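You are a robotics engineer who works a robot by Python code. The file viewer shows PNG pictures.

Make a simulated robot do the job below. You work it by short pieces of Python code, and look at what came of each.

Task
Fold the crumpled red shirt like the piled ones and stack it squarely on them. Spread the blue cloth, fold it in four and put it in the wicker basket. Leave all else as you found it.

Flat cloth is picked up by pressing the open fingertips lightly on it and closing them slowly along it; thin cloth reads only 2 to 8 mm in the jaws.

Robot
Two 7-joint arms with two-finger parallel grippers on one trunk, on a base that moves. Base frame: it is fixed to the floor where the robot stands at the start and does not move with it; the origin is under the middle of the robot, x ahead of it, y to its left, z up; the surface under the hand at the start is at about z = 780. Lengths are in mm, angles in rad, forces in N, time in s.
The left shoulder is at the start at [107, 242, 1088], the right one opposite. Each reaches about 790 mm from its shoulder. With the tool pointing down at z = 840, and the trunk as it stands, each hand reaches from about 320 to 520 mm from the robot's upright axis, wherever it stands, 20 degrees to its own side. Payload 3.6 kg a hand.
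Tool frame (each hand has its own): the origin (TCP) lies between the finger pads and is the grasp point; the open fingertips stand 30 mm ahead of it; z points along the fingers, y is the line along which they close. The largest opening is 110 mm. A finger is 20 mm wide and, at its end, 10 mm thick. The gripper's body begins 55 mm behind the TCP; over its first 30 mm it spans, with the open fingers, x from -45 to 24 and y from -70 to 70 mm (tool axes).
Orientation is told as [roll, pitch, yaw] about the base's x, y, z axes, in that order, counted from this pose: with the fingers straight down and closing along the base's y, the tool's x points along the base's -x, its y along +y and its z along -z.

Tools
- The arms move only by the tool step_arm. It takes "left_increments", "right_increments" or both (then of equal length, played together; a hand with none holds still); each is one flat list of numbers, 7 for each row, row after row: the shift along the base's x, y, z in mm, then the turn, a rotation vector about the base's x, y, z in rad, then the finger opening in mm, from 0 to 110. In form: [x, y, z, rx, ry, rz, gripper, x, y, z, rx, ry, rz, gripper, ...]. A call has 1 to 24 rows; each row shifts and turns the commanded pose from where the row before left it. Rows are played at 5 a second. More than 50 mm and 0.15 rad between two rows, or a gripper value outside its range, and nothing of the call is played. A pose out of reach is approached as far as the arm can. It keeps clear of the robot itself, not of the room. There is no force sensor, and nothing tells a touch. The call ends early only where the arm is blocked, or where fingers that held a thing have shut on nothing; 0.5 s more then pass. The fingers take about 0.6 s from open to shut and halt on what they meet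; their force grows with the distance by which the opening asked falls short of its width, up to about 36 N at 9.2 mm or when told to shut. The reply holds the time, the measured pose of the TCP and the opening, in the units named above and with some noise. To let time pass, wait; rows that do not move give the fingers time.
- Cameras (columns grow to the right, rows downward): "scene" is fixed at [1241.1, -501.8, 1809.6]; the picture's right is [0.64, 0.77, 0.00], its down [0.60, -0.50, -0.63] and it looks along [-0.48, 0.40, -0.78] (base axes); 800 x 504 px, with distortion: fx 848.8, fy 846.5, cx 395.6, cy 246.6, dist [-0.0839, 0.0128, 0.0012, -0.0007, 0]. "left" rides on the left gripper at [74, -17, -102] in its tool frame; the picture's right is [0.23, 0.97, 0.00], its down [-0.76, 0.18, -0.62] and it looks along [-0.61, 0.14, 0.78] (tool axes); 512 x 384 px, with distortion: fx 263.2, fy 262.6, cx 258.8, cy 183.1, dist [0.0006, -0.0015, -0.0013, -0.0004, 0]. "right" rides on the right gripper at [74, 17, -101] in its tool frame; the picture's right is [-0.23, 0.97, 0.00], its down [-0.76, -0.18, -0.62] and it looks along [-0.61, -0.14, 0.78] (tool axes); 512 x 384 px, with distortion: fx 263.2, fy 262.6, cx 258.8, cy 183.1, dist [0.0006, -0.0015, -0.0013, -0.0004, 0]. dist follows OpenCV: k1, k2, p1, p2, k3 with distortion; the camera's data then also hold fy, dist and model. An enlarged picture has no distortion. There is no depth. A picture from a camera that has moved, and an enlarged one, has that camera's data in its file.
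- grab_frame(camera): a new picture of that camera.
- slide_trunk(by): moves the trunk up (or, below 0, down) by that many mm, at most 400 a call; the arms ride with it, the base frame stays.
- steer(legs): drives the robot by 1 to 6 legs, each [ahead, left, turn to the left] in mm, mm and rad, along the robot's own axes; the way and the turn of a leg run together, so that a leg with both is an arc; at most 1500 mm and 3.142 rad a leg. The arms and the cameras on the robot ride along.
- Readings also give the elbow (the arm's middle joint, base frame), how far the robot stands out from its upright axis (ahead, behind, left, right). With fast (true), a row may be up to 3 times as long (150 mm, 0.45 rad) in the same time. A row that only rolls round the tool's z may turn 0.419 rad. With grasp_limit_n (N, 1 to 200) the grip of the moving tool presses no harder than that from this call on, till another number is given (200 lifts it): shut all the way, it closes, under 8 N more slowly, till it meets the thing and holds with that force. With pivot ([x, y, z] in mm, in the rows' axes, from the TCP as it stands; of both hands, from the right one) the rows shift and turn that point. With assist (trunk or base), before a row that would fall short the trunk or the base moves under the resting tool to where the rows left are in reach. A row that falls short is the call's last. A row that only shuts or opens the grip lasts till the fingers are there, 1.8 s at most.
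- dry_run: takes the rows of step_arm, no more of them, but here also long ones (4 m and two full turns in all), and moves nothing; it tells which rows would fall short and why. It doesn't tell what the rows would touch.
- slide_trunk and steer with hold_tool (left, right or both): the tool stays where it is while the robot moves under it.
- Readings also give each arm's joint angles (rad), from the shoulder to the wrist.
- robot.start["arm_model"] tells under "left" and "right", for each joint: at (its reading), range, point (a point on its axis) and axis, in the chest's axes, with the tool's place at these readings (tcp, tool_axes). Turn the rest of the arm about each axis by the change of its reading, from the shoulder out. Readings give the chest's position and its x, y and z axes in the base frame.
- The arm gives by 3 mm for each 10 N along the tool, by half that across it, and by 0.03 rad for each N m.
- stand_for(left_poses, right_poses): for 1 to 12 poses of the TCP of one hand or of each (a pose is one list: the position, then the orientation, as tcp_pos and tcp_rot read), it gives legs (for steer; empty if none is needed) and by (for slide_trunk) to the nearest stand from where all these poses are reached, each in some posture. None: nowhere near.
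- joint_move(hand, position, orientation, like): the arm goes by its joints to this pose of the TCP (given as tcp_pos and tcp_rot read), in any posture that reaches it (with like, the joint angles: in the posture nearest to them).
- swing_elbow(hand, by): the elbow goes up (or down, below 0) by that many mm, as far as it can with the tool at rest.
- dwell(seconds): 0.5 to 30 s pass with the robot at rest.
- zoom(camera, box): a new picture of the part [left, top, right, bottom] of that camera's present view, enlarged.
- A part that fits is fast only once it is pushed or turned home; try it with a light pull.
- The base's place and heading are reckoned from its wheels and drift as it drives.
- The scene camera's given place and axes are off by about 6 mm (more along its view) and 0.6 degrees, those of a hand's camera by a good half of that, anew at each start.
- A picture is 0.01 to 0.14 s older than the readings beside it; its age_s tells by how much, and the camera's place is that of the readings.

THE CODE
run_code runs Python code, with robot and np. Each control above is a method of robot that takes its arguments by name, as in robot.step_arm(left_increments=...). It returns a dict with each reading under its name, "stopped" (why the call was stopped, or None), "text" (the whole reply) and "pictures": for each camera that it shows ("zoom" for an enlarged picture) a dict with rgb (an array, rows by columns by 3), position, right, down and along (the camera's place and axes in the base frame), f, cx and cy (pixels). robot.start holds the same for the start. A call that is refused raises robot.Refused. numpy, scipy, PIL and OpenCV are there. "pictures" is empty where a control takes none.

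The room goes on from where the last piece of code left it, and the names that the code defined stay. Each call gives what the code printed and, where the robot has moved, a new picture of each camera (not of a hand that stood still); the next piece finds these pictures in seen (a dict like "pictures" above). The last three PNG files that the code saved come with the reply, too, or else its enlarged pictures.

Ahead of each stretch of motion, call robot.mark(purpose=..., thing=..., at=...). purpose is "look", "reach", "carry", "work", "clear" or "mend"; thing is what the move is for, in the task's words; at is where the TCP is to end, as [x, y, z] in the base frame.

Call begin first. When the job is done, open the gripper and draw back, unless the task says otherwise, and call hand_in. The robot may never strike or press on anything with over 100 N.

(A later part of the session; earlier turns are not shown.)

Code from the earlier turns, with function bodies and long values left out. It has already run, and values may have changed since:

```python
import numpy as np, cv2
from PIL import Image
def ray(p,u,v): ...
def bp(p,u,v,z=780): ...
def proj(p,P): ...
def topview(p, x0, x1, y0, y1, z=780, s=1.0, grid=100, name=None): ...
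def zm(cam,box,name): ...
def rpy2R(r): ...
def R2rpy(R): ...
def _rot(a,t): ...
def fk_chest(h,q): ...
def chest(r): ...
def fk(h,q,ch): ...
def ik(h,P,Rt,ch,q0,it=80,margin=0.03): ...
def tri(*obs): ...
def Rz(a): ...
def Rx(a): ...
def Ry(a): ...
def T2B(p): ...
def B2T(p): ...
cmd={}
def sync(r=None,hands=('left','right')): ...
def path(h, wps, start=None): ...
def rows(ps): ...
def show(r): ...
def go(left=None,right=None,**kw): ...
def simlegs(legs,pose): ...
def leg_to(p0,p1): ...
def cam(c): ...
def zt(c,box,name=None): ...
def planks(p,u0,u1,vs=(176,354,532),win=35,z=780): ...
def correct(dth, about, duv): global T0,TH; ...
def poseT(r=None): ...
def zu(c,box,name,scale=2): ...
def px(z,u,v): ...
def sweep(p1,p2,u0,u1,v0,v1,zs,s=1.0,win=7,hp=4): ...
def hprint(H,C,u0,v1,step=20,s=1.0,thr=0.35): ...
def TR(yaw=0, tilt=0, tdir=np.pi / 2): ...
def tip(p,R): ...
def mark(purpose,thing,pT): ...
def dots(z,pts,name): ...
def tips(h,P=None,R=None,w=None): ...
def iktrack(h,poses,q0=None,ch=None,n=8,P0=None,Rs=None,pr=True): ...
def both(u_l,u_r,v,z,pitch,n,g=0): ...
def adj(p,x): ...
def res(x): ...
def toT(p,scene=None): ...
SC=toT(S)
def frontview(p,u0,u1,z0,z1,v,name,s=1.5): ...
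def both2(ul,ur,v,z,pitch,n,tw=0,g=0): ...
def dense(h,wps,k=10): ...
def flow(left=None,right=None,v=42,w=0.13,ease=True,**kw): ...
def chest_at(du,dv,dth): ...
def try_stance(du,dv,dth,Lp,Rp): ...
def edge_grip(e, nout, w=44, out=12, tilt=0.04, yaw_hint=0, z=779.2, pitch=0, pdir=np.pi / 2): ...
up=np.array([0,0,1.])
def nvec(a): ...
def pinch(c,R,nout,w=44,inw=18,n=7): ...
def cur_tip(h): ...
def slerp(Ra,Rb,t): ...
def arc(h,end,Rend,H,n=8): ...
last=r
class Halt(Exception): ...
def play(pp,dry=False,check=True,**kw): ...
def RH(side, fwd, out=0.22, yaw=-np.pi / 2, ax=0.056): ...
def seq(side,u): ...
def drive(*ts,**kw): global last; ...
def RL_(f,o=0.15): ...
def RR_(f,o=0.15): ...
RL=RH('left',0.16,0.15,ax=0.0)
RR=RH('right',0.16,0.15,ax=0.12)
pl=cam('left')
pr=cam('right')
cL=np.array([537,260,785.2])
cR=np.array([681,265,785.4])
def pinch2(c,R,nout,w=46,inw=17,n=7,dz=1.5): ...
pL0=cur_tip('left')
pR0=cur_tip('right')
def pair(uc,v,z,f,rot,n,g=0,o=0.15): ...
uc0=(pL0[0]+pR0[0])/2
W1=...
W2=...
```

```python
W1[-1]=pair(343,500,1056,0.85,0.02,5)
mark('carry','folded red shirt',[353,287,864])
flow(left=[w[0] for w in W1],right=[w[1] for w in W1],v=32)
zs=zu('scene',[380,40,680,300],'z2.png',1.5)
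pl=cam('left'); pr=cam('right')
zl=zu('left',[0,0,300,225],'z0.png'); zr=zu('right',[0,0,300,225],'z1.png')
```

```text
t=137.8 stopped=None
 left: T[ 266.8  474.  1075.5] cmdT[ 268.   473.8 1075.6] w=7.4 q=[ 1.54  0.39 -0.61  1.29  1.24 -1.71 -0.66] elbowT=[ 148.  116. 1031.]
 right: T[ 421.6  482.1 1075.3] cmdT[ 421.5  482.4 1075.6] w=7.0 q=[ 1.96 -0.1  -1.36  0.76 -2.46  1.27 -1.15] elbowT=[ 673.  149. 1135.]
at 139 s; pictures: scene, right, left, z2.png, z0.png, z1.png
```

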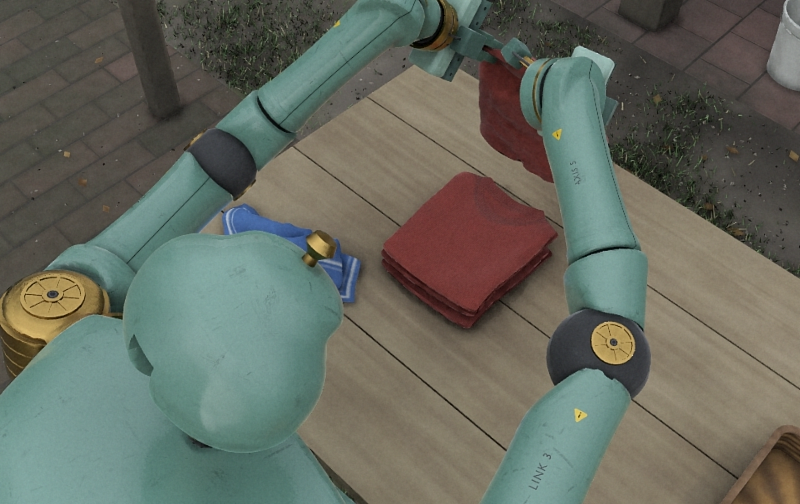

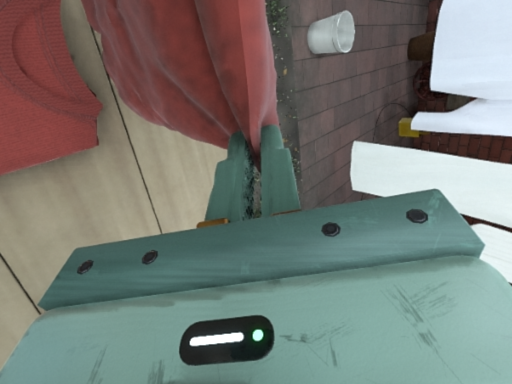

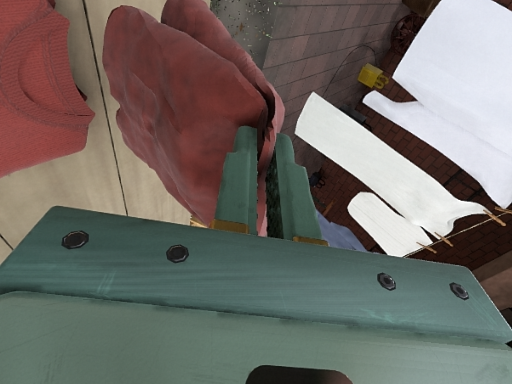

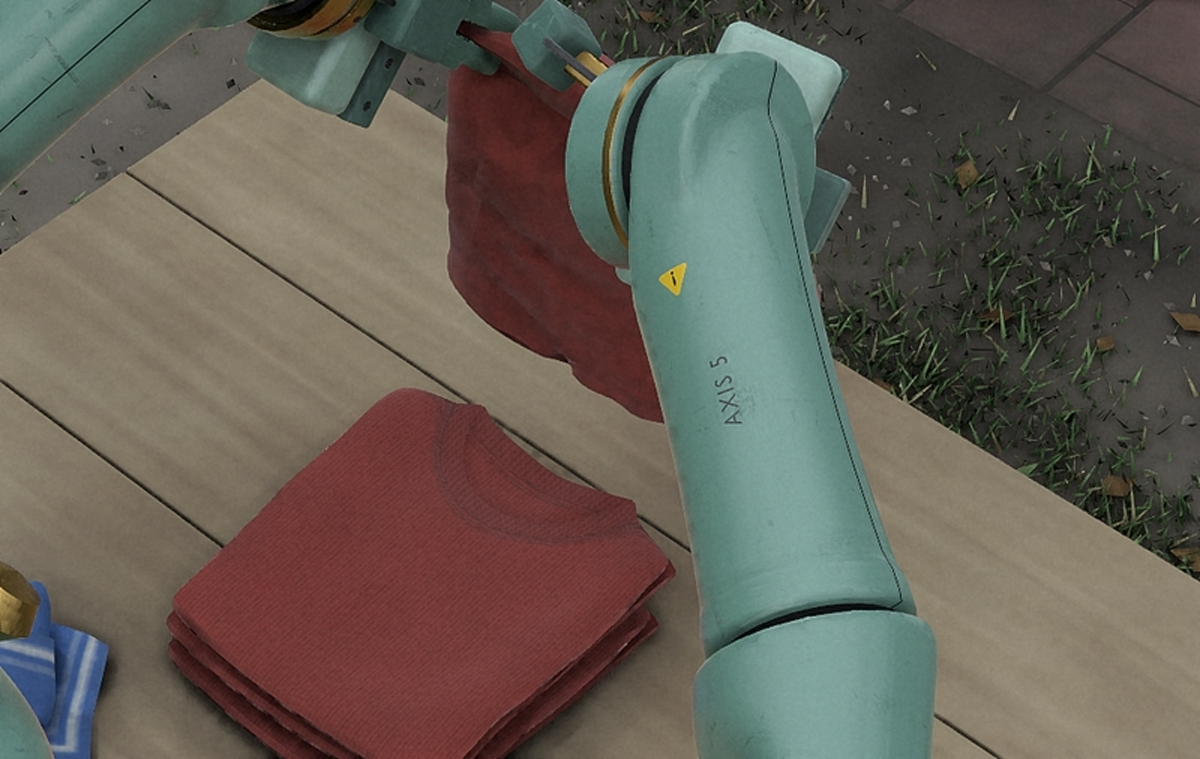

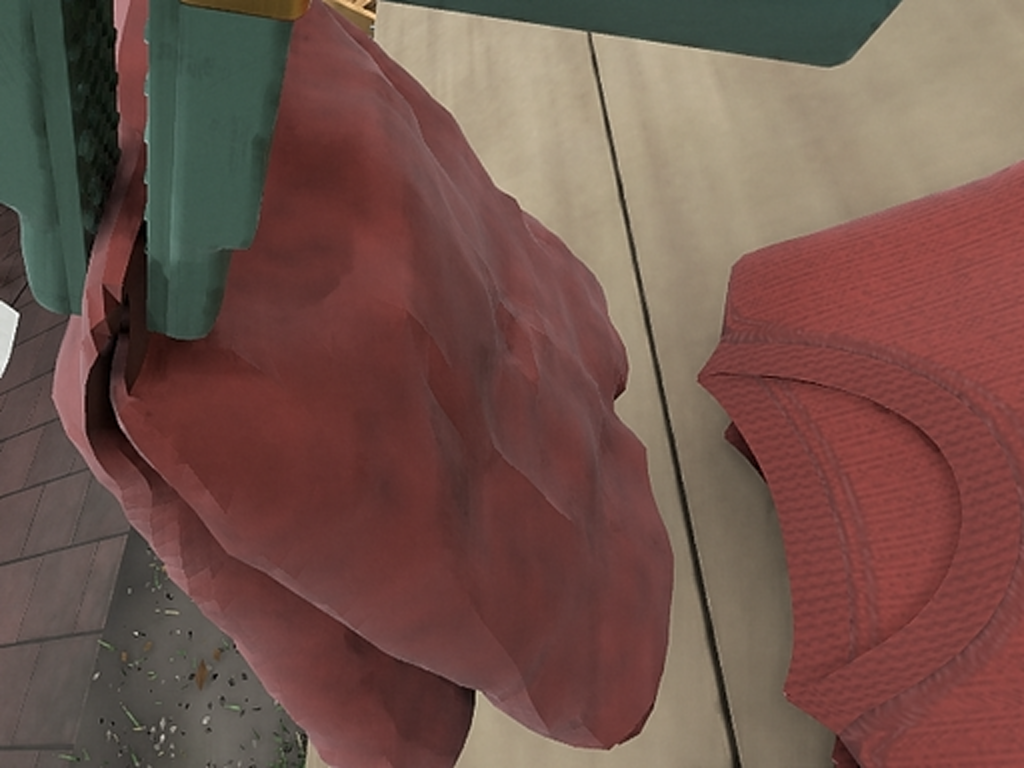

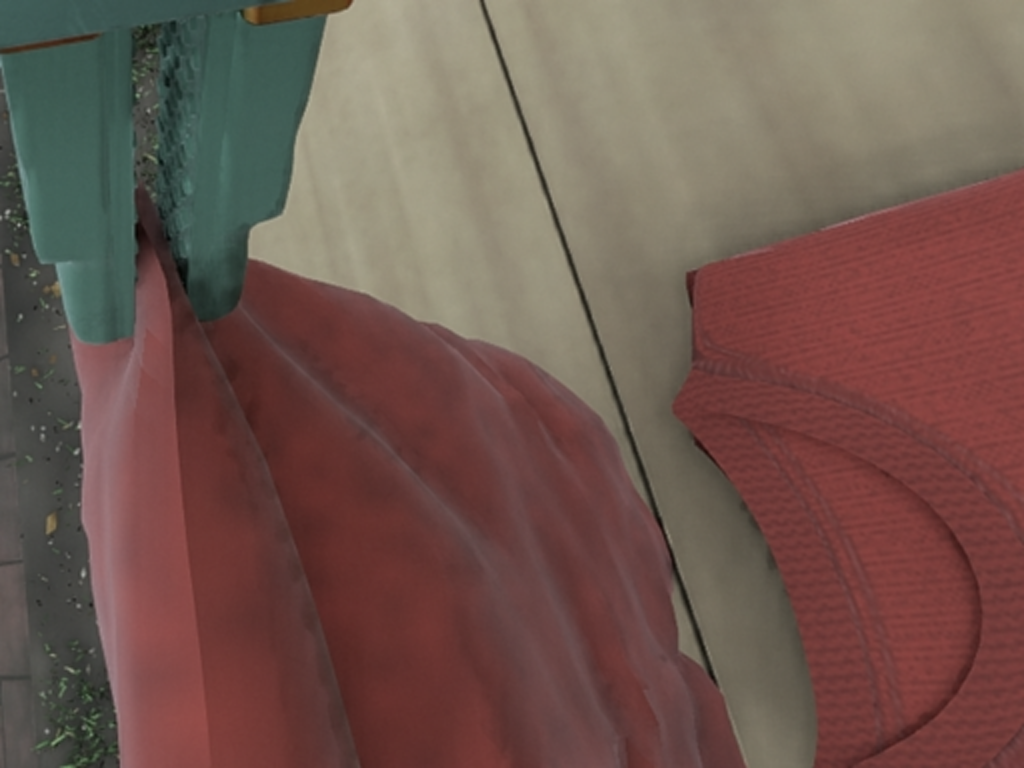

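```python
print('hem notch',tri(px(zl,615,398),px(zs,570,362),px(zr,678,655)))
print('neck tip R',tri(px(zl,698,378),px(zr,673,408),px(zs,632,498)),tri(px(zl,698,378),px(zr,673,408)))
print('neck tip L',tri(px(zl,785,693),px(zs,485,406)))
print('corner',tri(px(zl,738,260),px(zr,697,272),px(zs,668,560)))
print('hem left',tri(px(zl,610,747),px(zs,462,297)))
for z in (822,828): print(z,[bp(*px(zl,*uv),z).round() for uv in [(698,378),(785,693),(738,260)]],[bp(*px(zs,*uv),z).round() for uv in [(632,498),(485,406),(668,560),(398,390),(173,600)]])
```

```text
hem notch (array([339.45594741, 492.26230782, 897.26396145]), [np.float64(2.5), np.float64(5.1), np.float64(6.7)])
neck tip R (array([392.51370199, 494.28604506, 826.43788243]), [np.float64(1.7), np.float64(1.5), np.float64(1.2)]) (array([391.32046899, 493.31025302, 828.32550495]), [np.float64(1.3), np.float64(1.3)])
neck tip L (array([293.96935357, 491.38081584, 825.12422343]), [np.float64(1.3), np.float64(1.3)])
corner (array([432.7053623 , 471.6683632 , 829.72470186]), [np.float64(2.7), np.float64(3.1), np.float64(1.8)])
hem left (array([261.69348895, 510.30993055, 876.39518824]), [np.float64(3.8), np.float64(3.8)])
822 [array([396., 494., 822.]), array([294., 491., 822.]), array([440., 471., 822.])] [array([391., 499., 822.]), array([292., 495., 822.]), array([431., 478., 822.]), array([250., 471., 822.]), array([266., 281., 822.])]
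828 [array([391., 492., 828.]), array([292., 489., 828.]), array([435., 470., 828.])] [array([394., 494., 828.]), array([296., 491., 828.]), array([434., 474., 828.]), array([254., 467., 828.]), array([269., 278., 828.])]
at 139 s; pictures: none, as the robot has not moved
```

```python
W2=[pair(344,484,1008,0.82,0.02,2),pair(346,450,968,0.77,0.02,2),pair(349,390,908,0.68,0.02,3),pair(352,338,864,0.62,0.02,3),pair(353,306,841,0.6,0.02,3)]
flow(left=[w[0] for w in W2],right=[w[1] for w in W2],v=24)
zs=zu('scene',[350,130,610,350],'z2.png',1.5)
zl=zu('left',[150,0,512,270],'z0.png'); zr=zu('right',[150,0,512,270],'z1.png')
```

```text
t=142.1 stopped=None
 left: T[277.9 285.1 866.2] cmdT[277.9 285.3 865.5] w=7.4 q=[ 0.91  0.73 -0.65  2.08  1.28 -1.82 -0.21] elbowT=[ 62. -10. 909.]
 right: T[430.9 293.5 866. ] cmdT[430.7 293.9 865.5] w=6.8 q=[ 1.78  0.17 -1.74  1.69 -2.64  1.42 -0.43] elbowT=[ 758.  161. 1072.]
at 143 s; pictures: scene, right, left, z2.png, z0.png, z1.png
```

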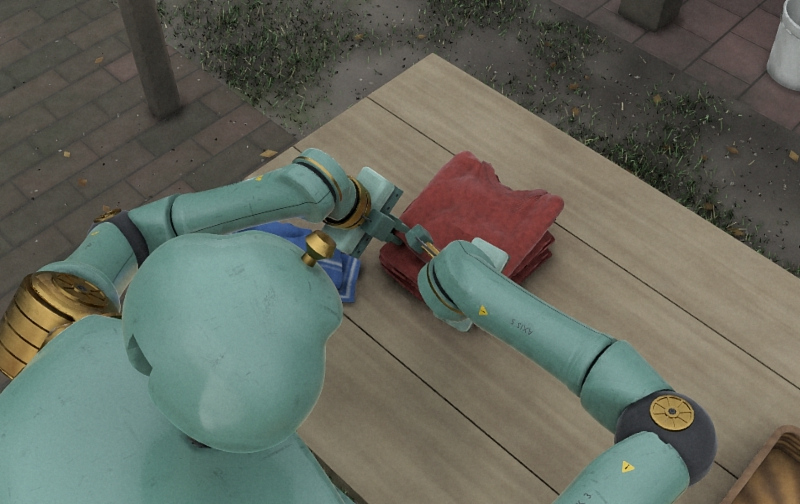

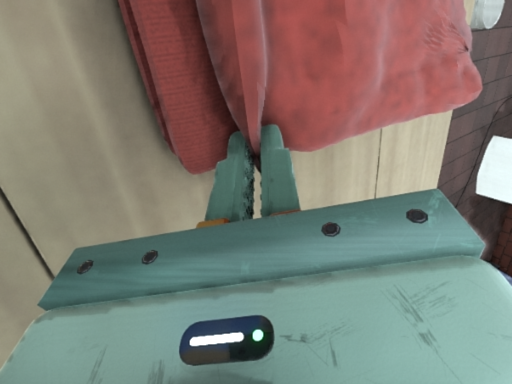

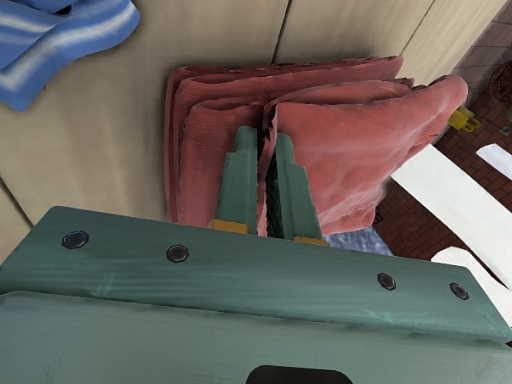

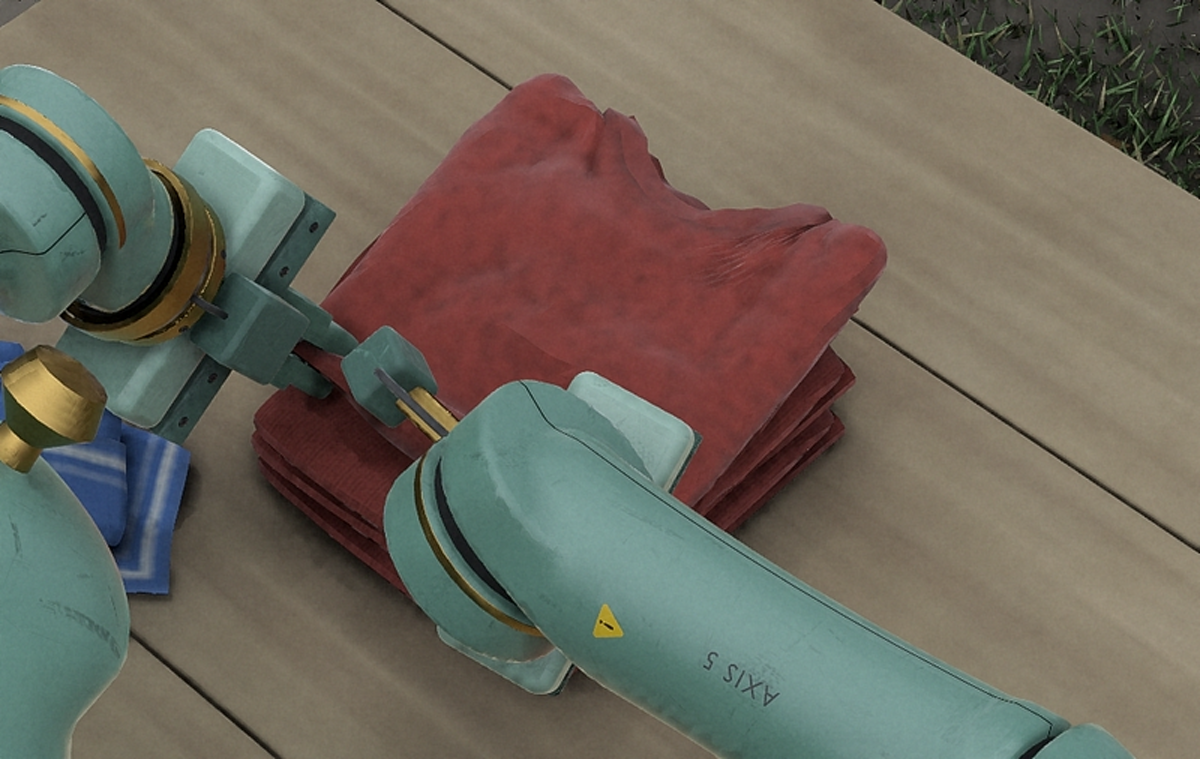

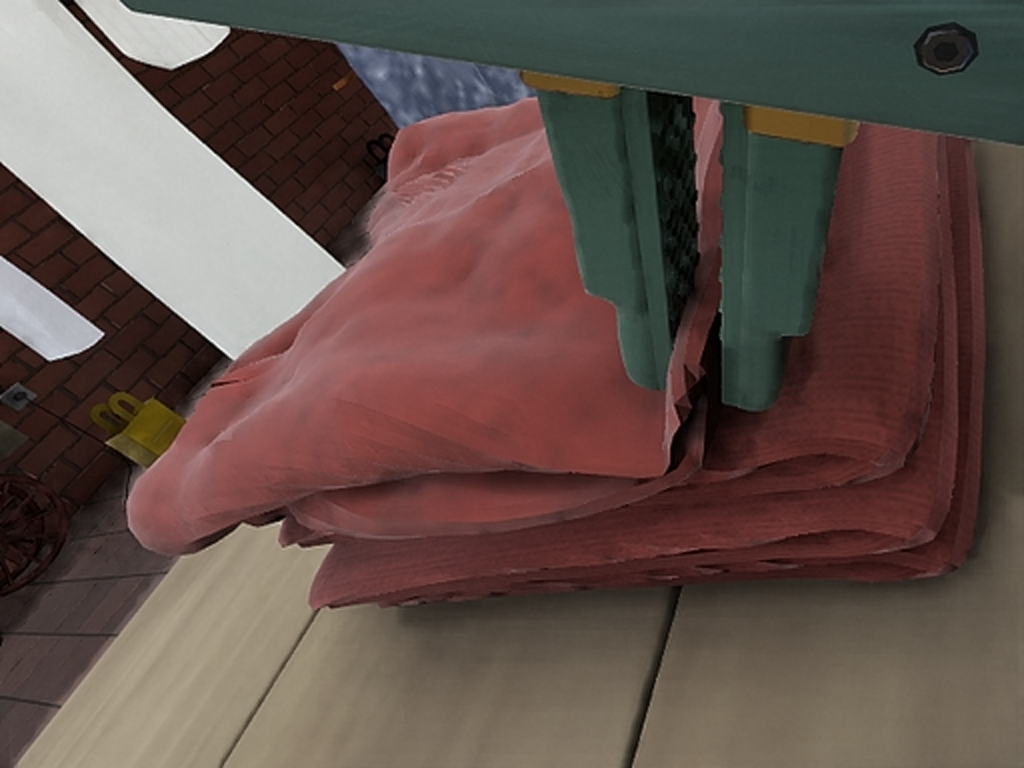

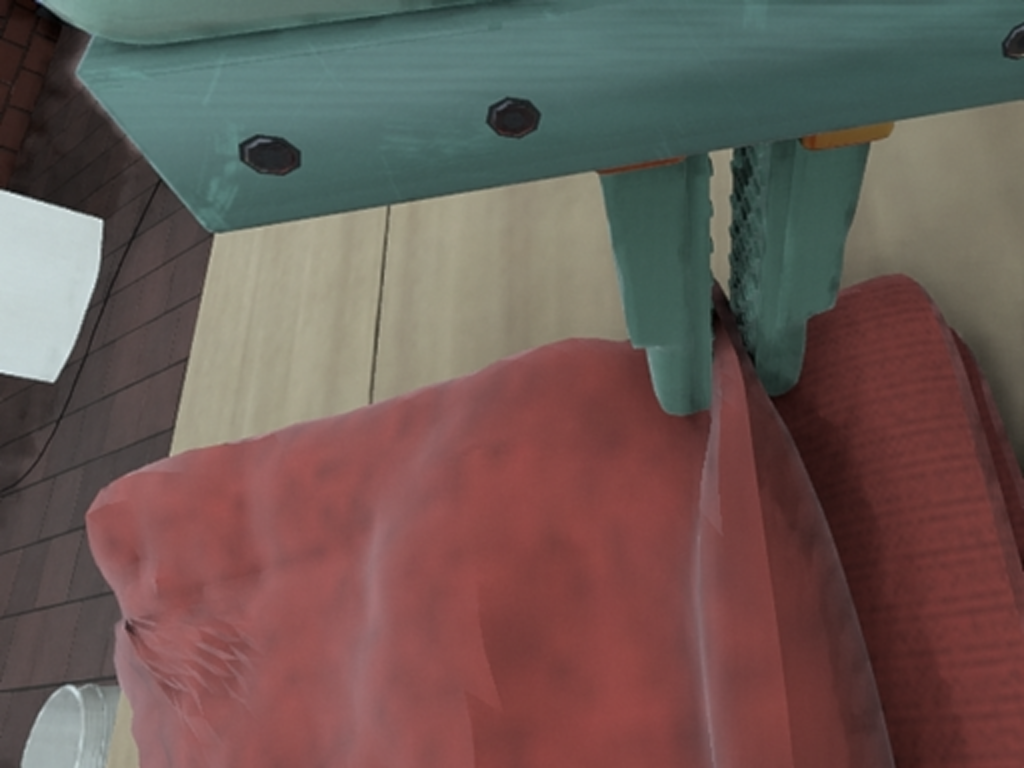

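```python
show(last)
zs=zu('scene',[350,130,610,350],'z2.png',1.5)
zl=zu('left',[150,0,512,270],'z0.png'); zr=zu('right',[150,0,512,270],'z1.png')
print('left shoulder',tri(px(zl,135,505),px(zs,545,76)),'right shoulder',tri(px(zr,88,512),px(zs,884,248),px(zl,398,130)))
print('neck base R',tri(px(zr,130,625),px(zs,833,220)),'neck base L',tri(px(zl,213,385),px(zs,604,112)))
im=topview(zs,220,480,240,540,z=848,s=3,grid=20); im2=topview(SC,220,480,240,540,z=826,s=3,grid=20)
Image.fromarray(np.hstack([im,im2])).save('t0.png')
```

```text
t=142.1 stopped=None
 left: T[277.9 285.1 866.2] cmdT[277.9 285.3 865.5] w=7.4 q=[ 0.91  0.73 -0.65  2.08  1.28 -1.82 -0.21] elbowT=[ 62. -10. 909.]
 right: T[430.9 293.5 866. ] cmdT[430.7 293.9 865.5] w=6.8 q=[ 1.78  0.17 -1.74  1.69 -2.64  1.42 -0.43] elbowT=[ 758.  161. 1072.]
left shoulder (array([250.34826054, 474.4604715 , 866.16988146]), [np.float64(0.1), np.float64(0.1)]) right shoulder (array([423.75795822, 489.81586479, 878.13476451]), [np.float64(4.7), np.float64(3.9), np.float64(4.6)])
neck base R (array([391.83313594, 505.43274016, 853.29207867]), [np.float64(0.7), np.float64(0.7)]) neck base L (array([286.9401371 , 471.81440794, 872.20316797]), [np.float64(0.6), np.float64(0.6)])
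at 143 s; pictures: z0.png, z1.png, t0.png
```

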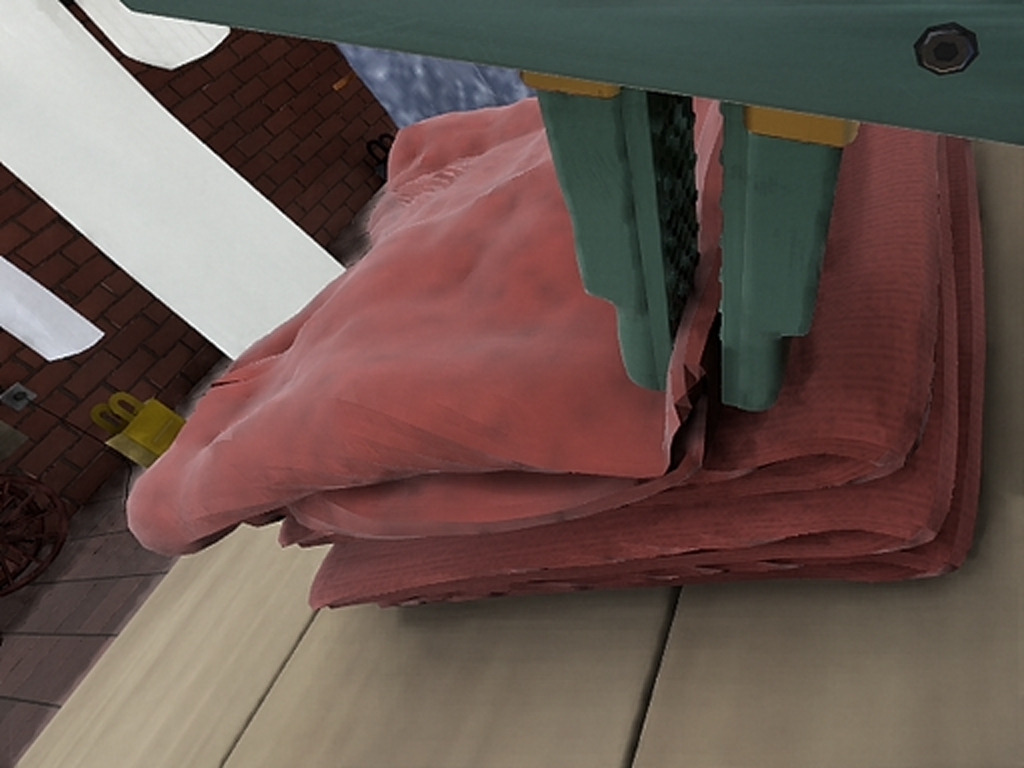

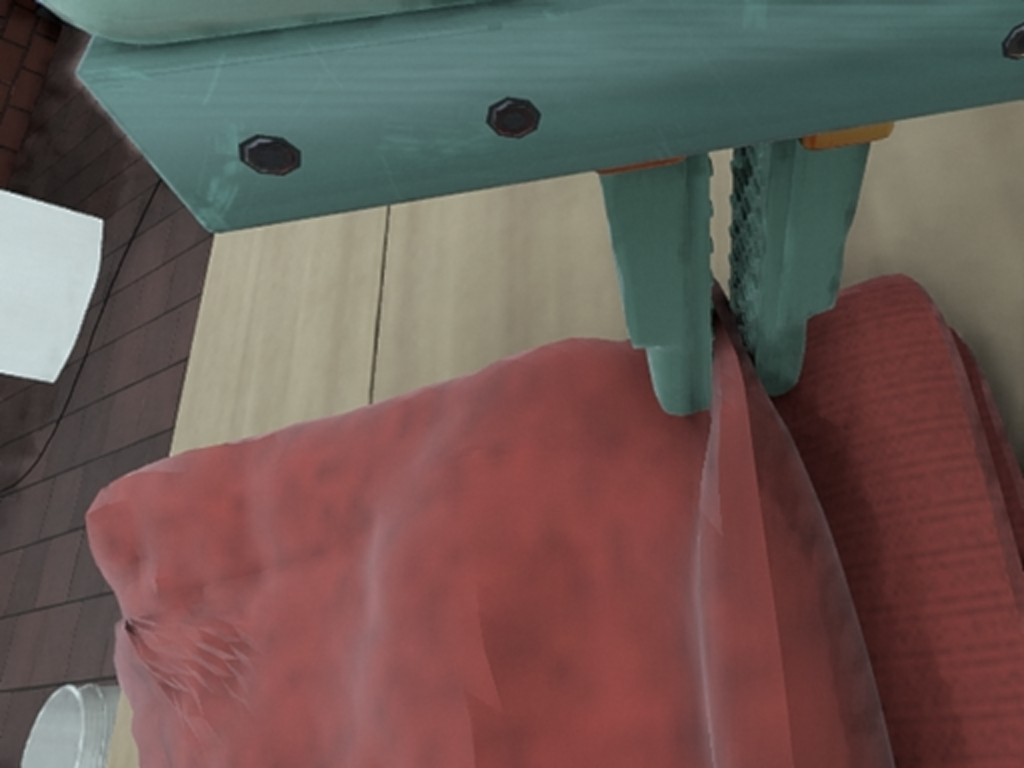

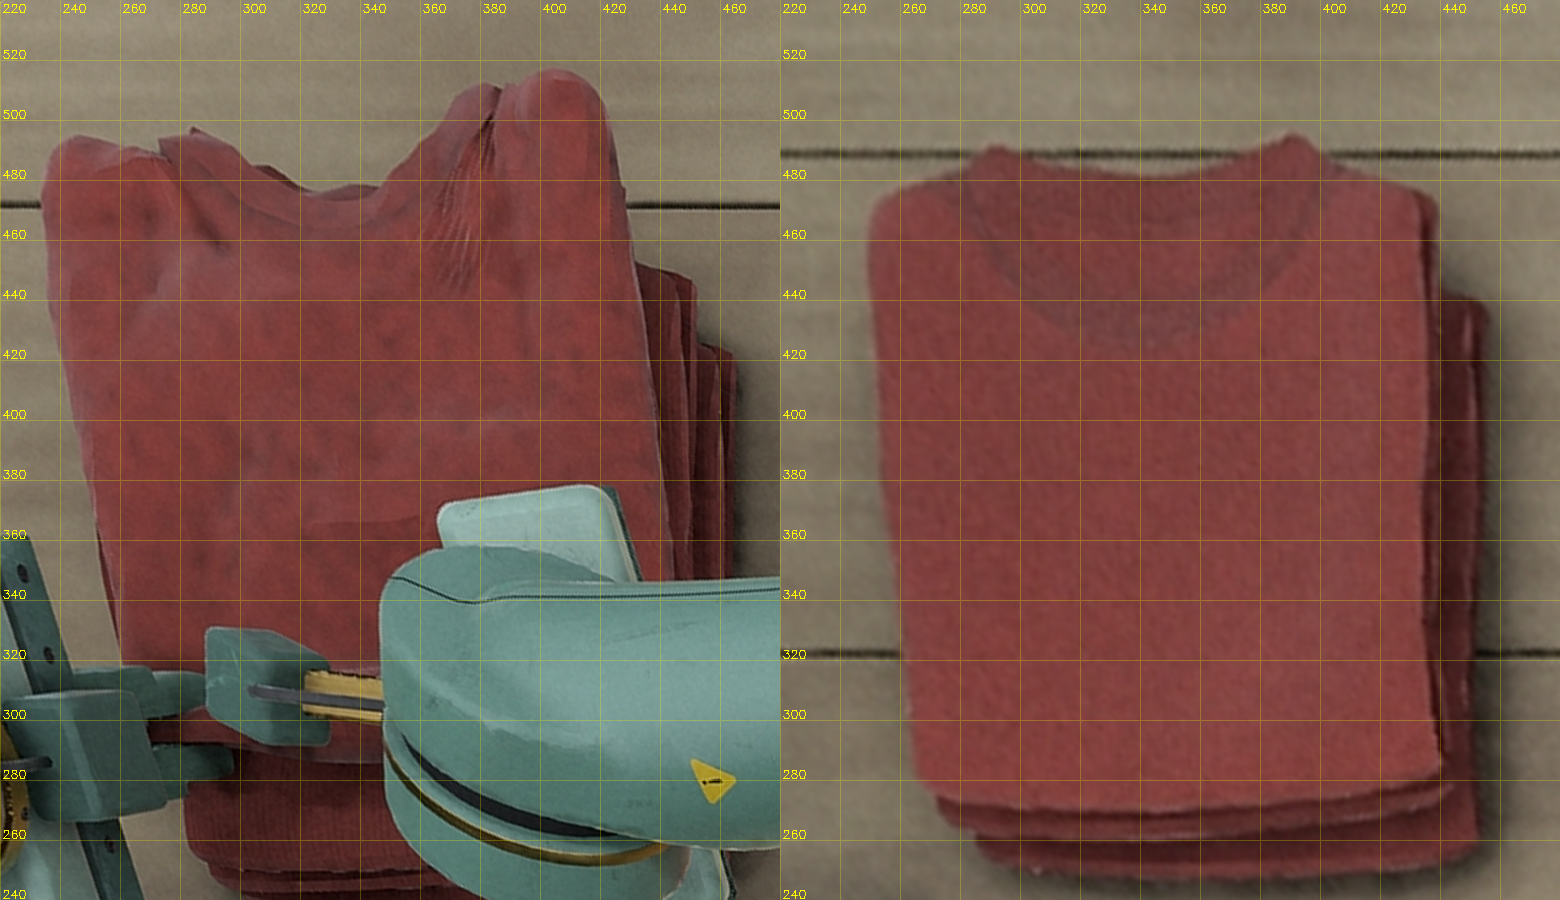

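```python
pl_=cur_tip('left'); pr_=cur_tip('right'); Rl=cmd['left'][1]; Rr=cmd['right'][1]
a=pl_+[-2,-6,-1]; b=pr_+[-2,-15,-1]
o=np.array([0,np.cos(0.6),np.sin(0.6)])*9
def rel(p,R,s): return [(2,tip(p,R),R,0),(2,tip(p+o,R),R,26),(3,tip(p+o+[0,-42,6],R),R,30),(3,tip(p+o+[s*10,-85,50],R),R,44)]
mark('clear','folded red shirt',[353,215,920])
go(left=rel(a,Rl,-1),right=rel(b,Rr,1))
zs=zu('scene',[350,130,610,350],'z2.png',1.5)
zl=zu('left',[200,0,512,234],'z0.png'); zr=zu('right',[200,0,512,234],'z1.png')
```

```text
t=145.1 stopped=None
 left: T[265.2 201.3 919.9] cmdT[265.9 201.7 919.6] w=44.4 q=[ 0.92  0.95 -0.6   2.43  1.54 -1.98  0.08] elbowT=[ 13. -39. 951.]
 right: T[439.5 201.1 920. ] cmdT[438.7 201.3 919.6] w=44.2 q=[ 1.97  0.18 -1.75  2.04 -2.62  1.62 -0.22] elbowT=[ 760.  158. 1131.]
at 145 s; pictures: scene, right, left, z2.png, z0.png, z1.png
```

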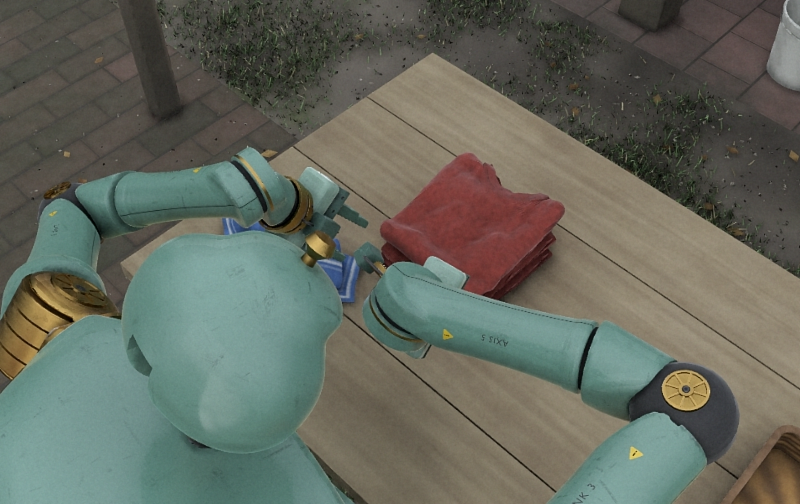

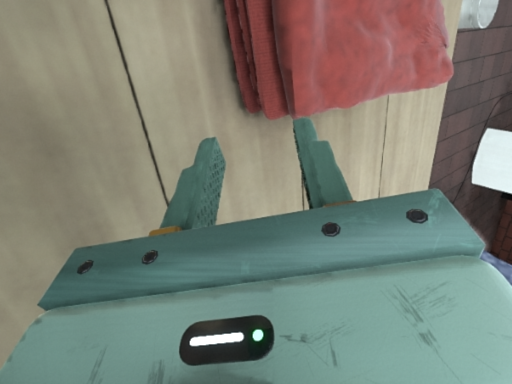

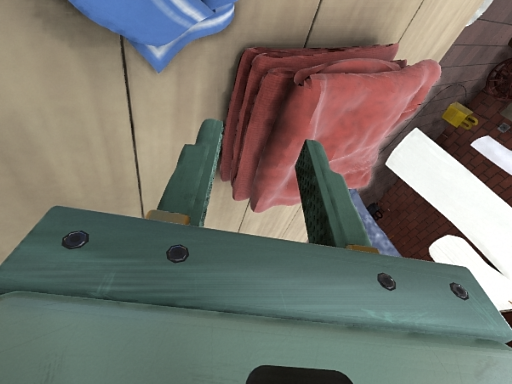

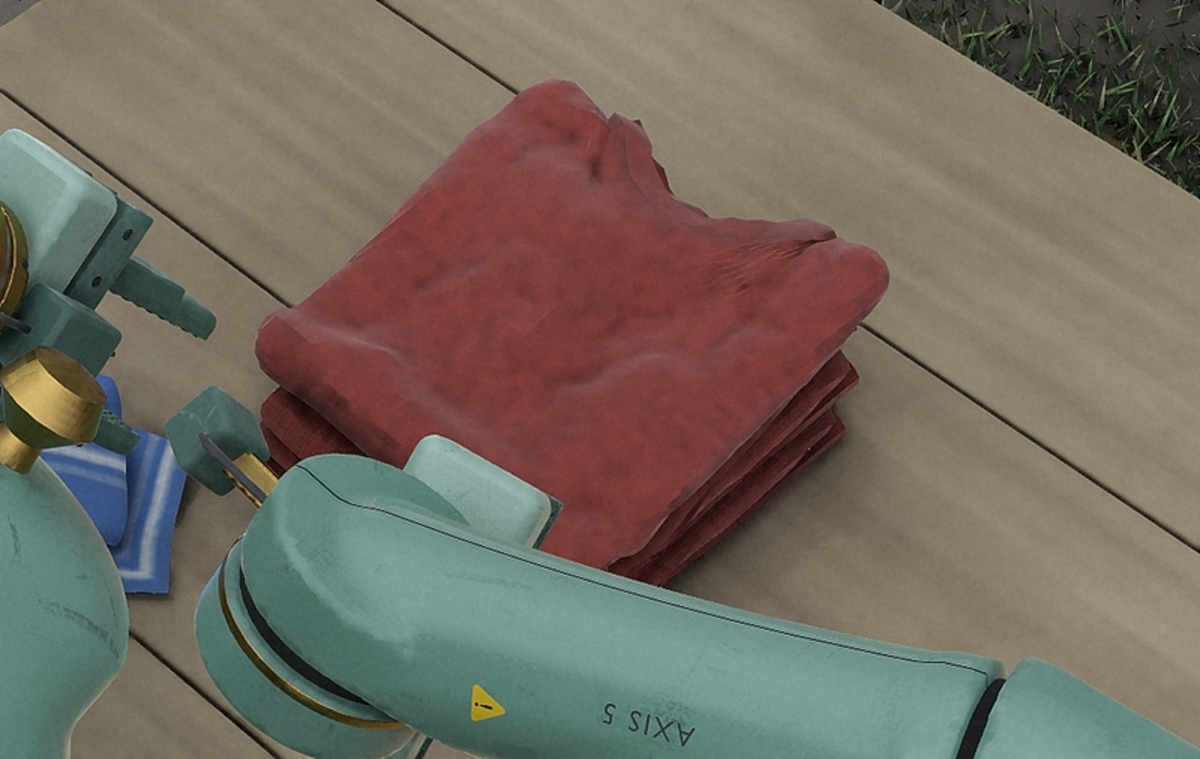

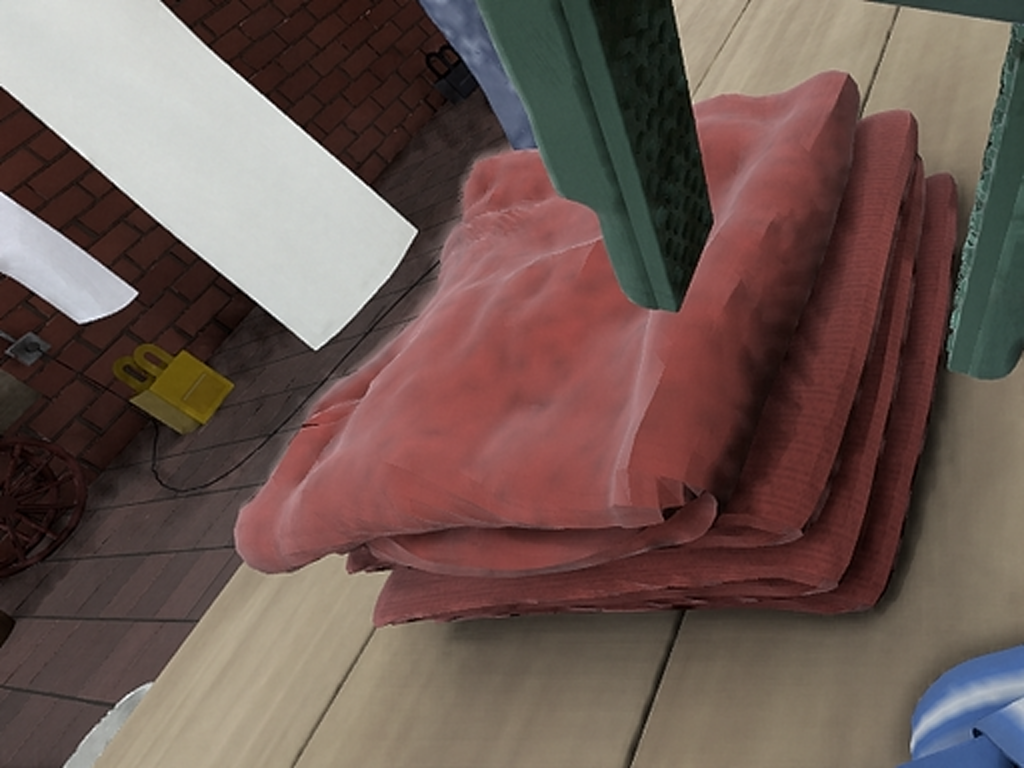

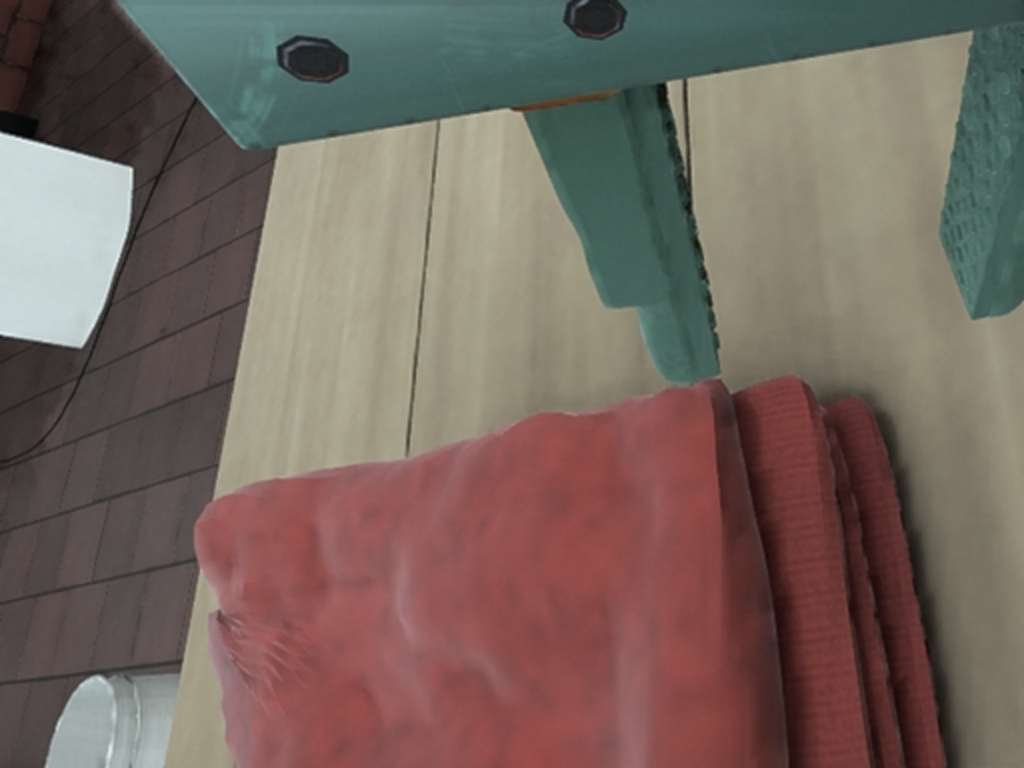

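```python
show(last)
zs=zu('scene',[350,130,610,350],'z2.png',1.5)
zl=zu('left',[200,0,512,234],'z0.png'); zr=zu('right',[200,0,512,234],'z1.png')
for n,obs in dict(nearR=(px(zl,843,73),px(zr,715,380)),pile_nearR=(px(zl,905,112),px(zr,797,377)),nearL=(px(zl,690,490),px(zs,260,335)),pile_nearL=(px(zl,803,535),px(zs,262,410)),farL=(px(zl,240,530),px(zs,550,82)),farR=(px(zr,198,522),px(zs,886,268)),neckR=(px(zr,218,612),px(zs,835,235)),neckL=(px(zl,303,425),px(zs,608,120)),pile_farR=(px(zs,857,377),)).items():
    if len(obs)>1:
        X,e=tri(*obs); print(n,X.round(),e)
H,C=sweep(zr,zs,340,450,270,510,np.arange(820,890,2.),win=6)
hprint(H-46,C,340,510,step=15,thr=0.3)
```

```text
t=145.1 stopped=None
 left: T[265.2 201.3 919.9] cmdT[265.9 201.7 919.6] w=44.4 q=[ 0.92  0.95 -0.6   2.43  1.54 -1.98  0.08] elbowT=[ 13. -39. 951.]
 right: T[439.5 201.1 920. ] cmdT[438.7 201.3 919.6] w=44.2 q=[ 1.97  0.18 -1.75  2.04 -2.62  1.62 -0.22] elbowT=[ 760.  158. 1131.]
nearR [438. 290. 845.] [np.float64(4.4), np.float64(4.4)]
pile_nearR [440. 279. 819.] [np.float64(2.7), np.float64(2.7)]
nearL [260. 283. 856.] [np.float64(1.5), np.float64(1.5)]
pile_nearL [268. 276. 820.] [np.float64(0.2), np.float64(0.2)]
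farL [253. 475. 865.] [np.float64(0.3), np.float64(0.3)]
farR [429. 491. 865.] [np.float64(1.0), np.float64(1.0)]
neckR [399. 499. 852.] [np.float64(1.9), np.float64(1.9)]
neckL [290. 472. 870.] [np.float64(1.1), np.float64(1.1)]
      340  355  370  385  400  415  430  445
 510    .    .   -4   26   30   24   42   32
 495    .    .   22   32   42   28   36   32
 480    .    .   36    2   52   -6   36   34
 465    .   12   50    6   40    .   -6   28
 450    .   20    .    6   -6    .    .    0
 435   22   24    .   42   12   26    .   16
 420   -6   -4    .    .   36    .   36   -6
 405    .    2    .   48   36   -6    8   -6
 390   30    .    .    .   26   -2   54   -4
 375    .   46   54    .   62   62   56   -2
 360    .   34   40   42    .    .   30   -6
 345    6   10   50   50   -6   60    .   -6
 330    .   18    .    .    .    .   52    .
 315    .    .    .    .    .   46   42   32
 300    .    .    .   44    .    .   50    .
 285    2   52   46   48    .    .   58   -2
at 145 s; pictures: z2.png, z0.png, z1.png
```

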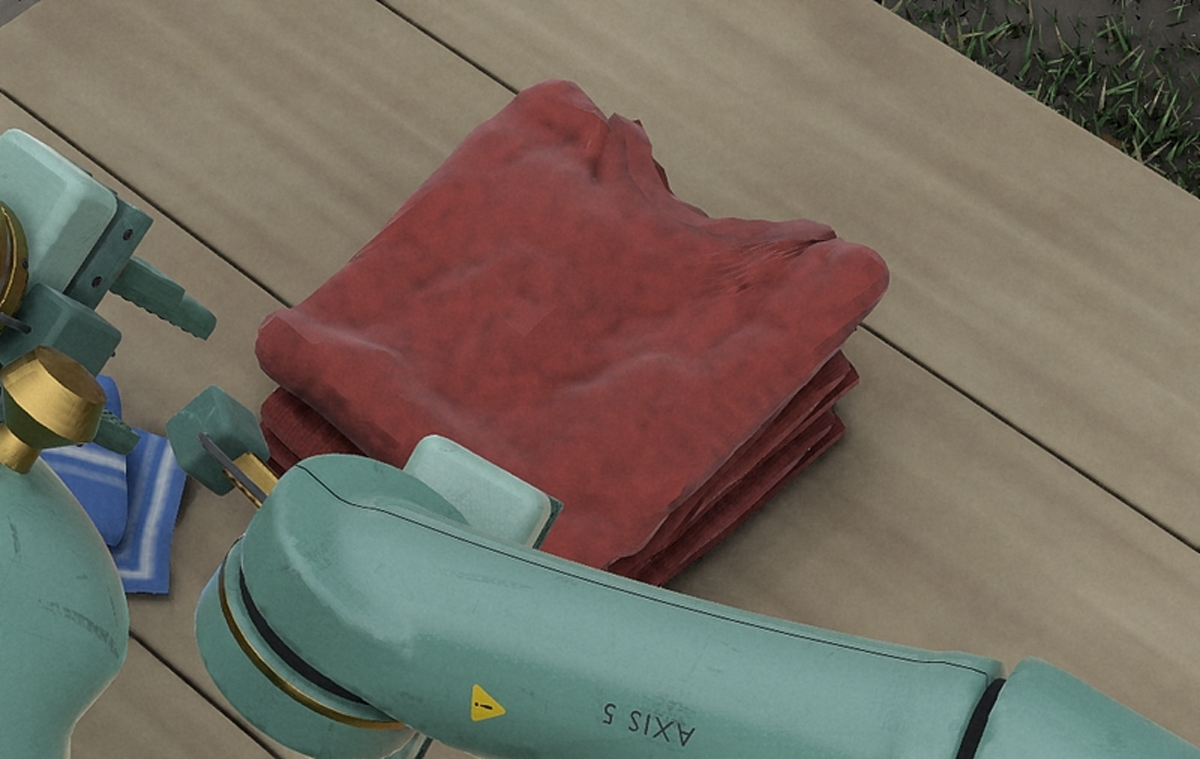

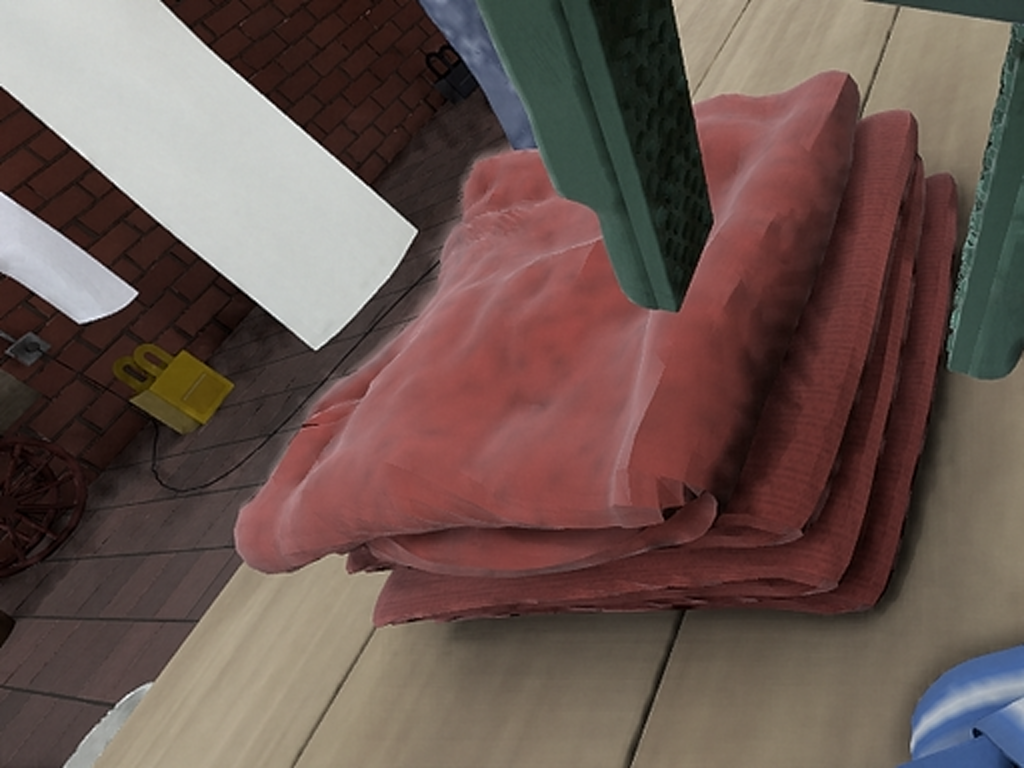

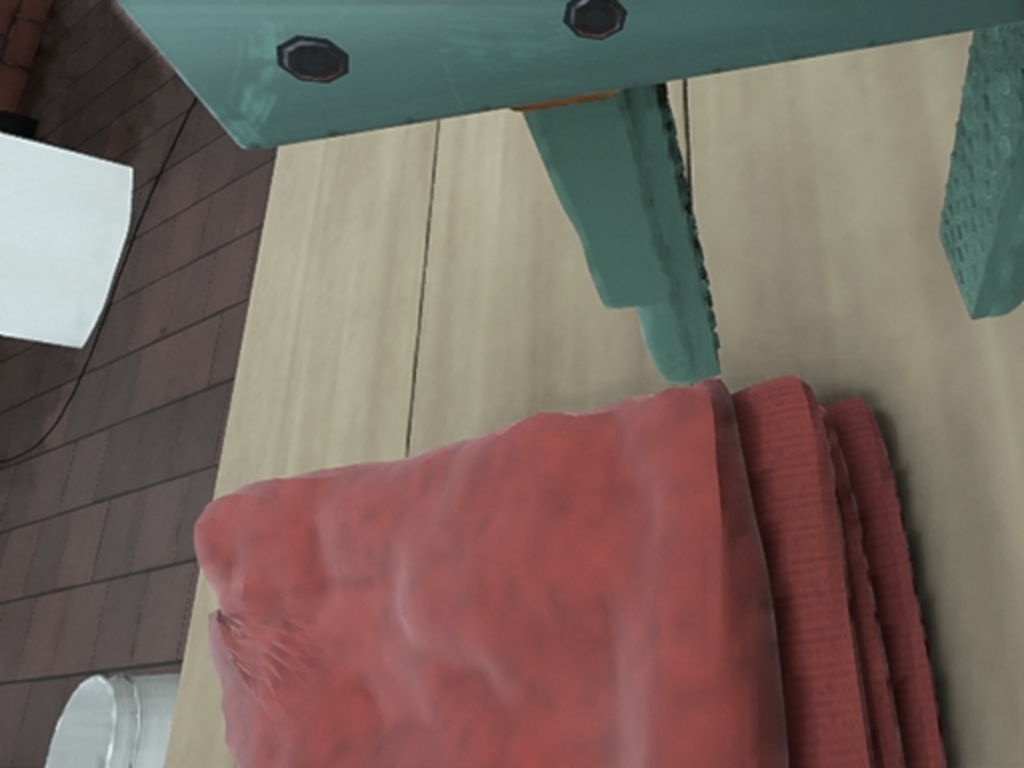

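```python
def sideview(p,v0,v1,z0,z1,u,s=4):
    M=np.array([[0,1,0],[0,0,1],[1,0,0.]]); q=dict(p)
    for k in ('position','right','down','along'): q[k]=M@np.array(p[k])
    return topview(q,v0,v1,z0,z1,z=u,s=s,grid=20)
z3=zt('left',[215,20,455,200]); z4=zt('scene',[470,180,590,320])
Image.fromarray(np.vstack([sideview(z3,250,520,770,900,256),sideview(z4,250,520,770,900,434)])).save('t0.png')
zu('scene',[440,140,580,245],'z2.png',1.5);
```

```text
at 145 s; pictures: t0.png, z2.png
```

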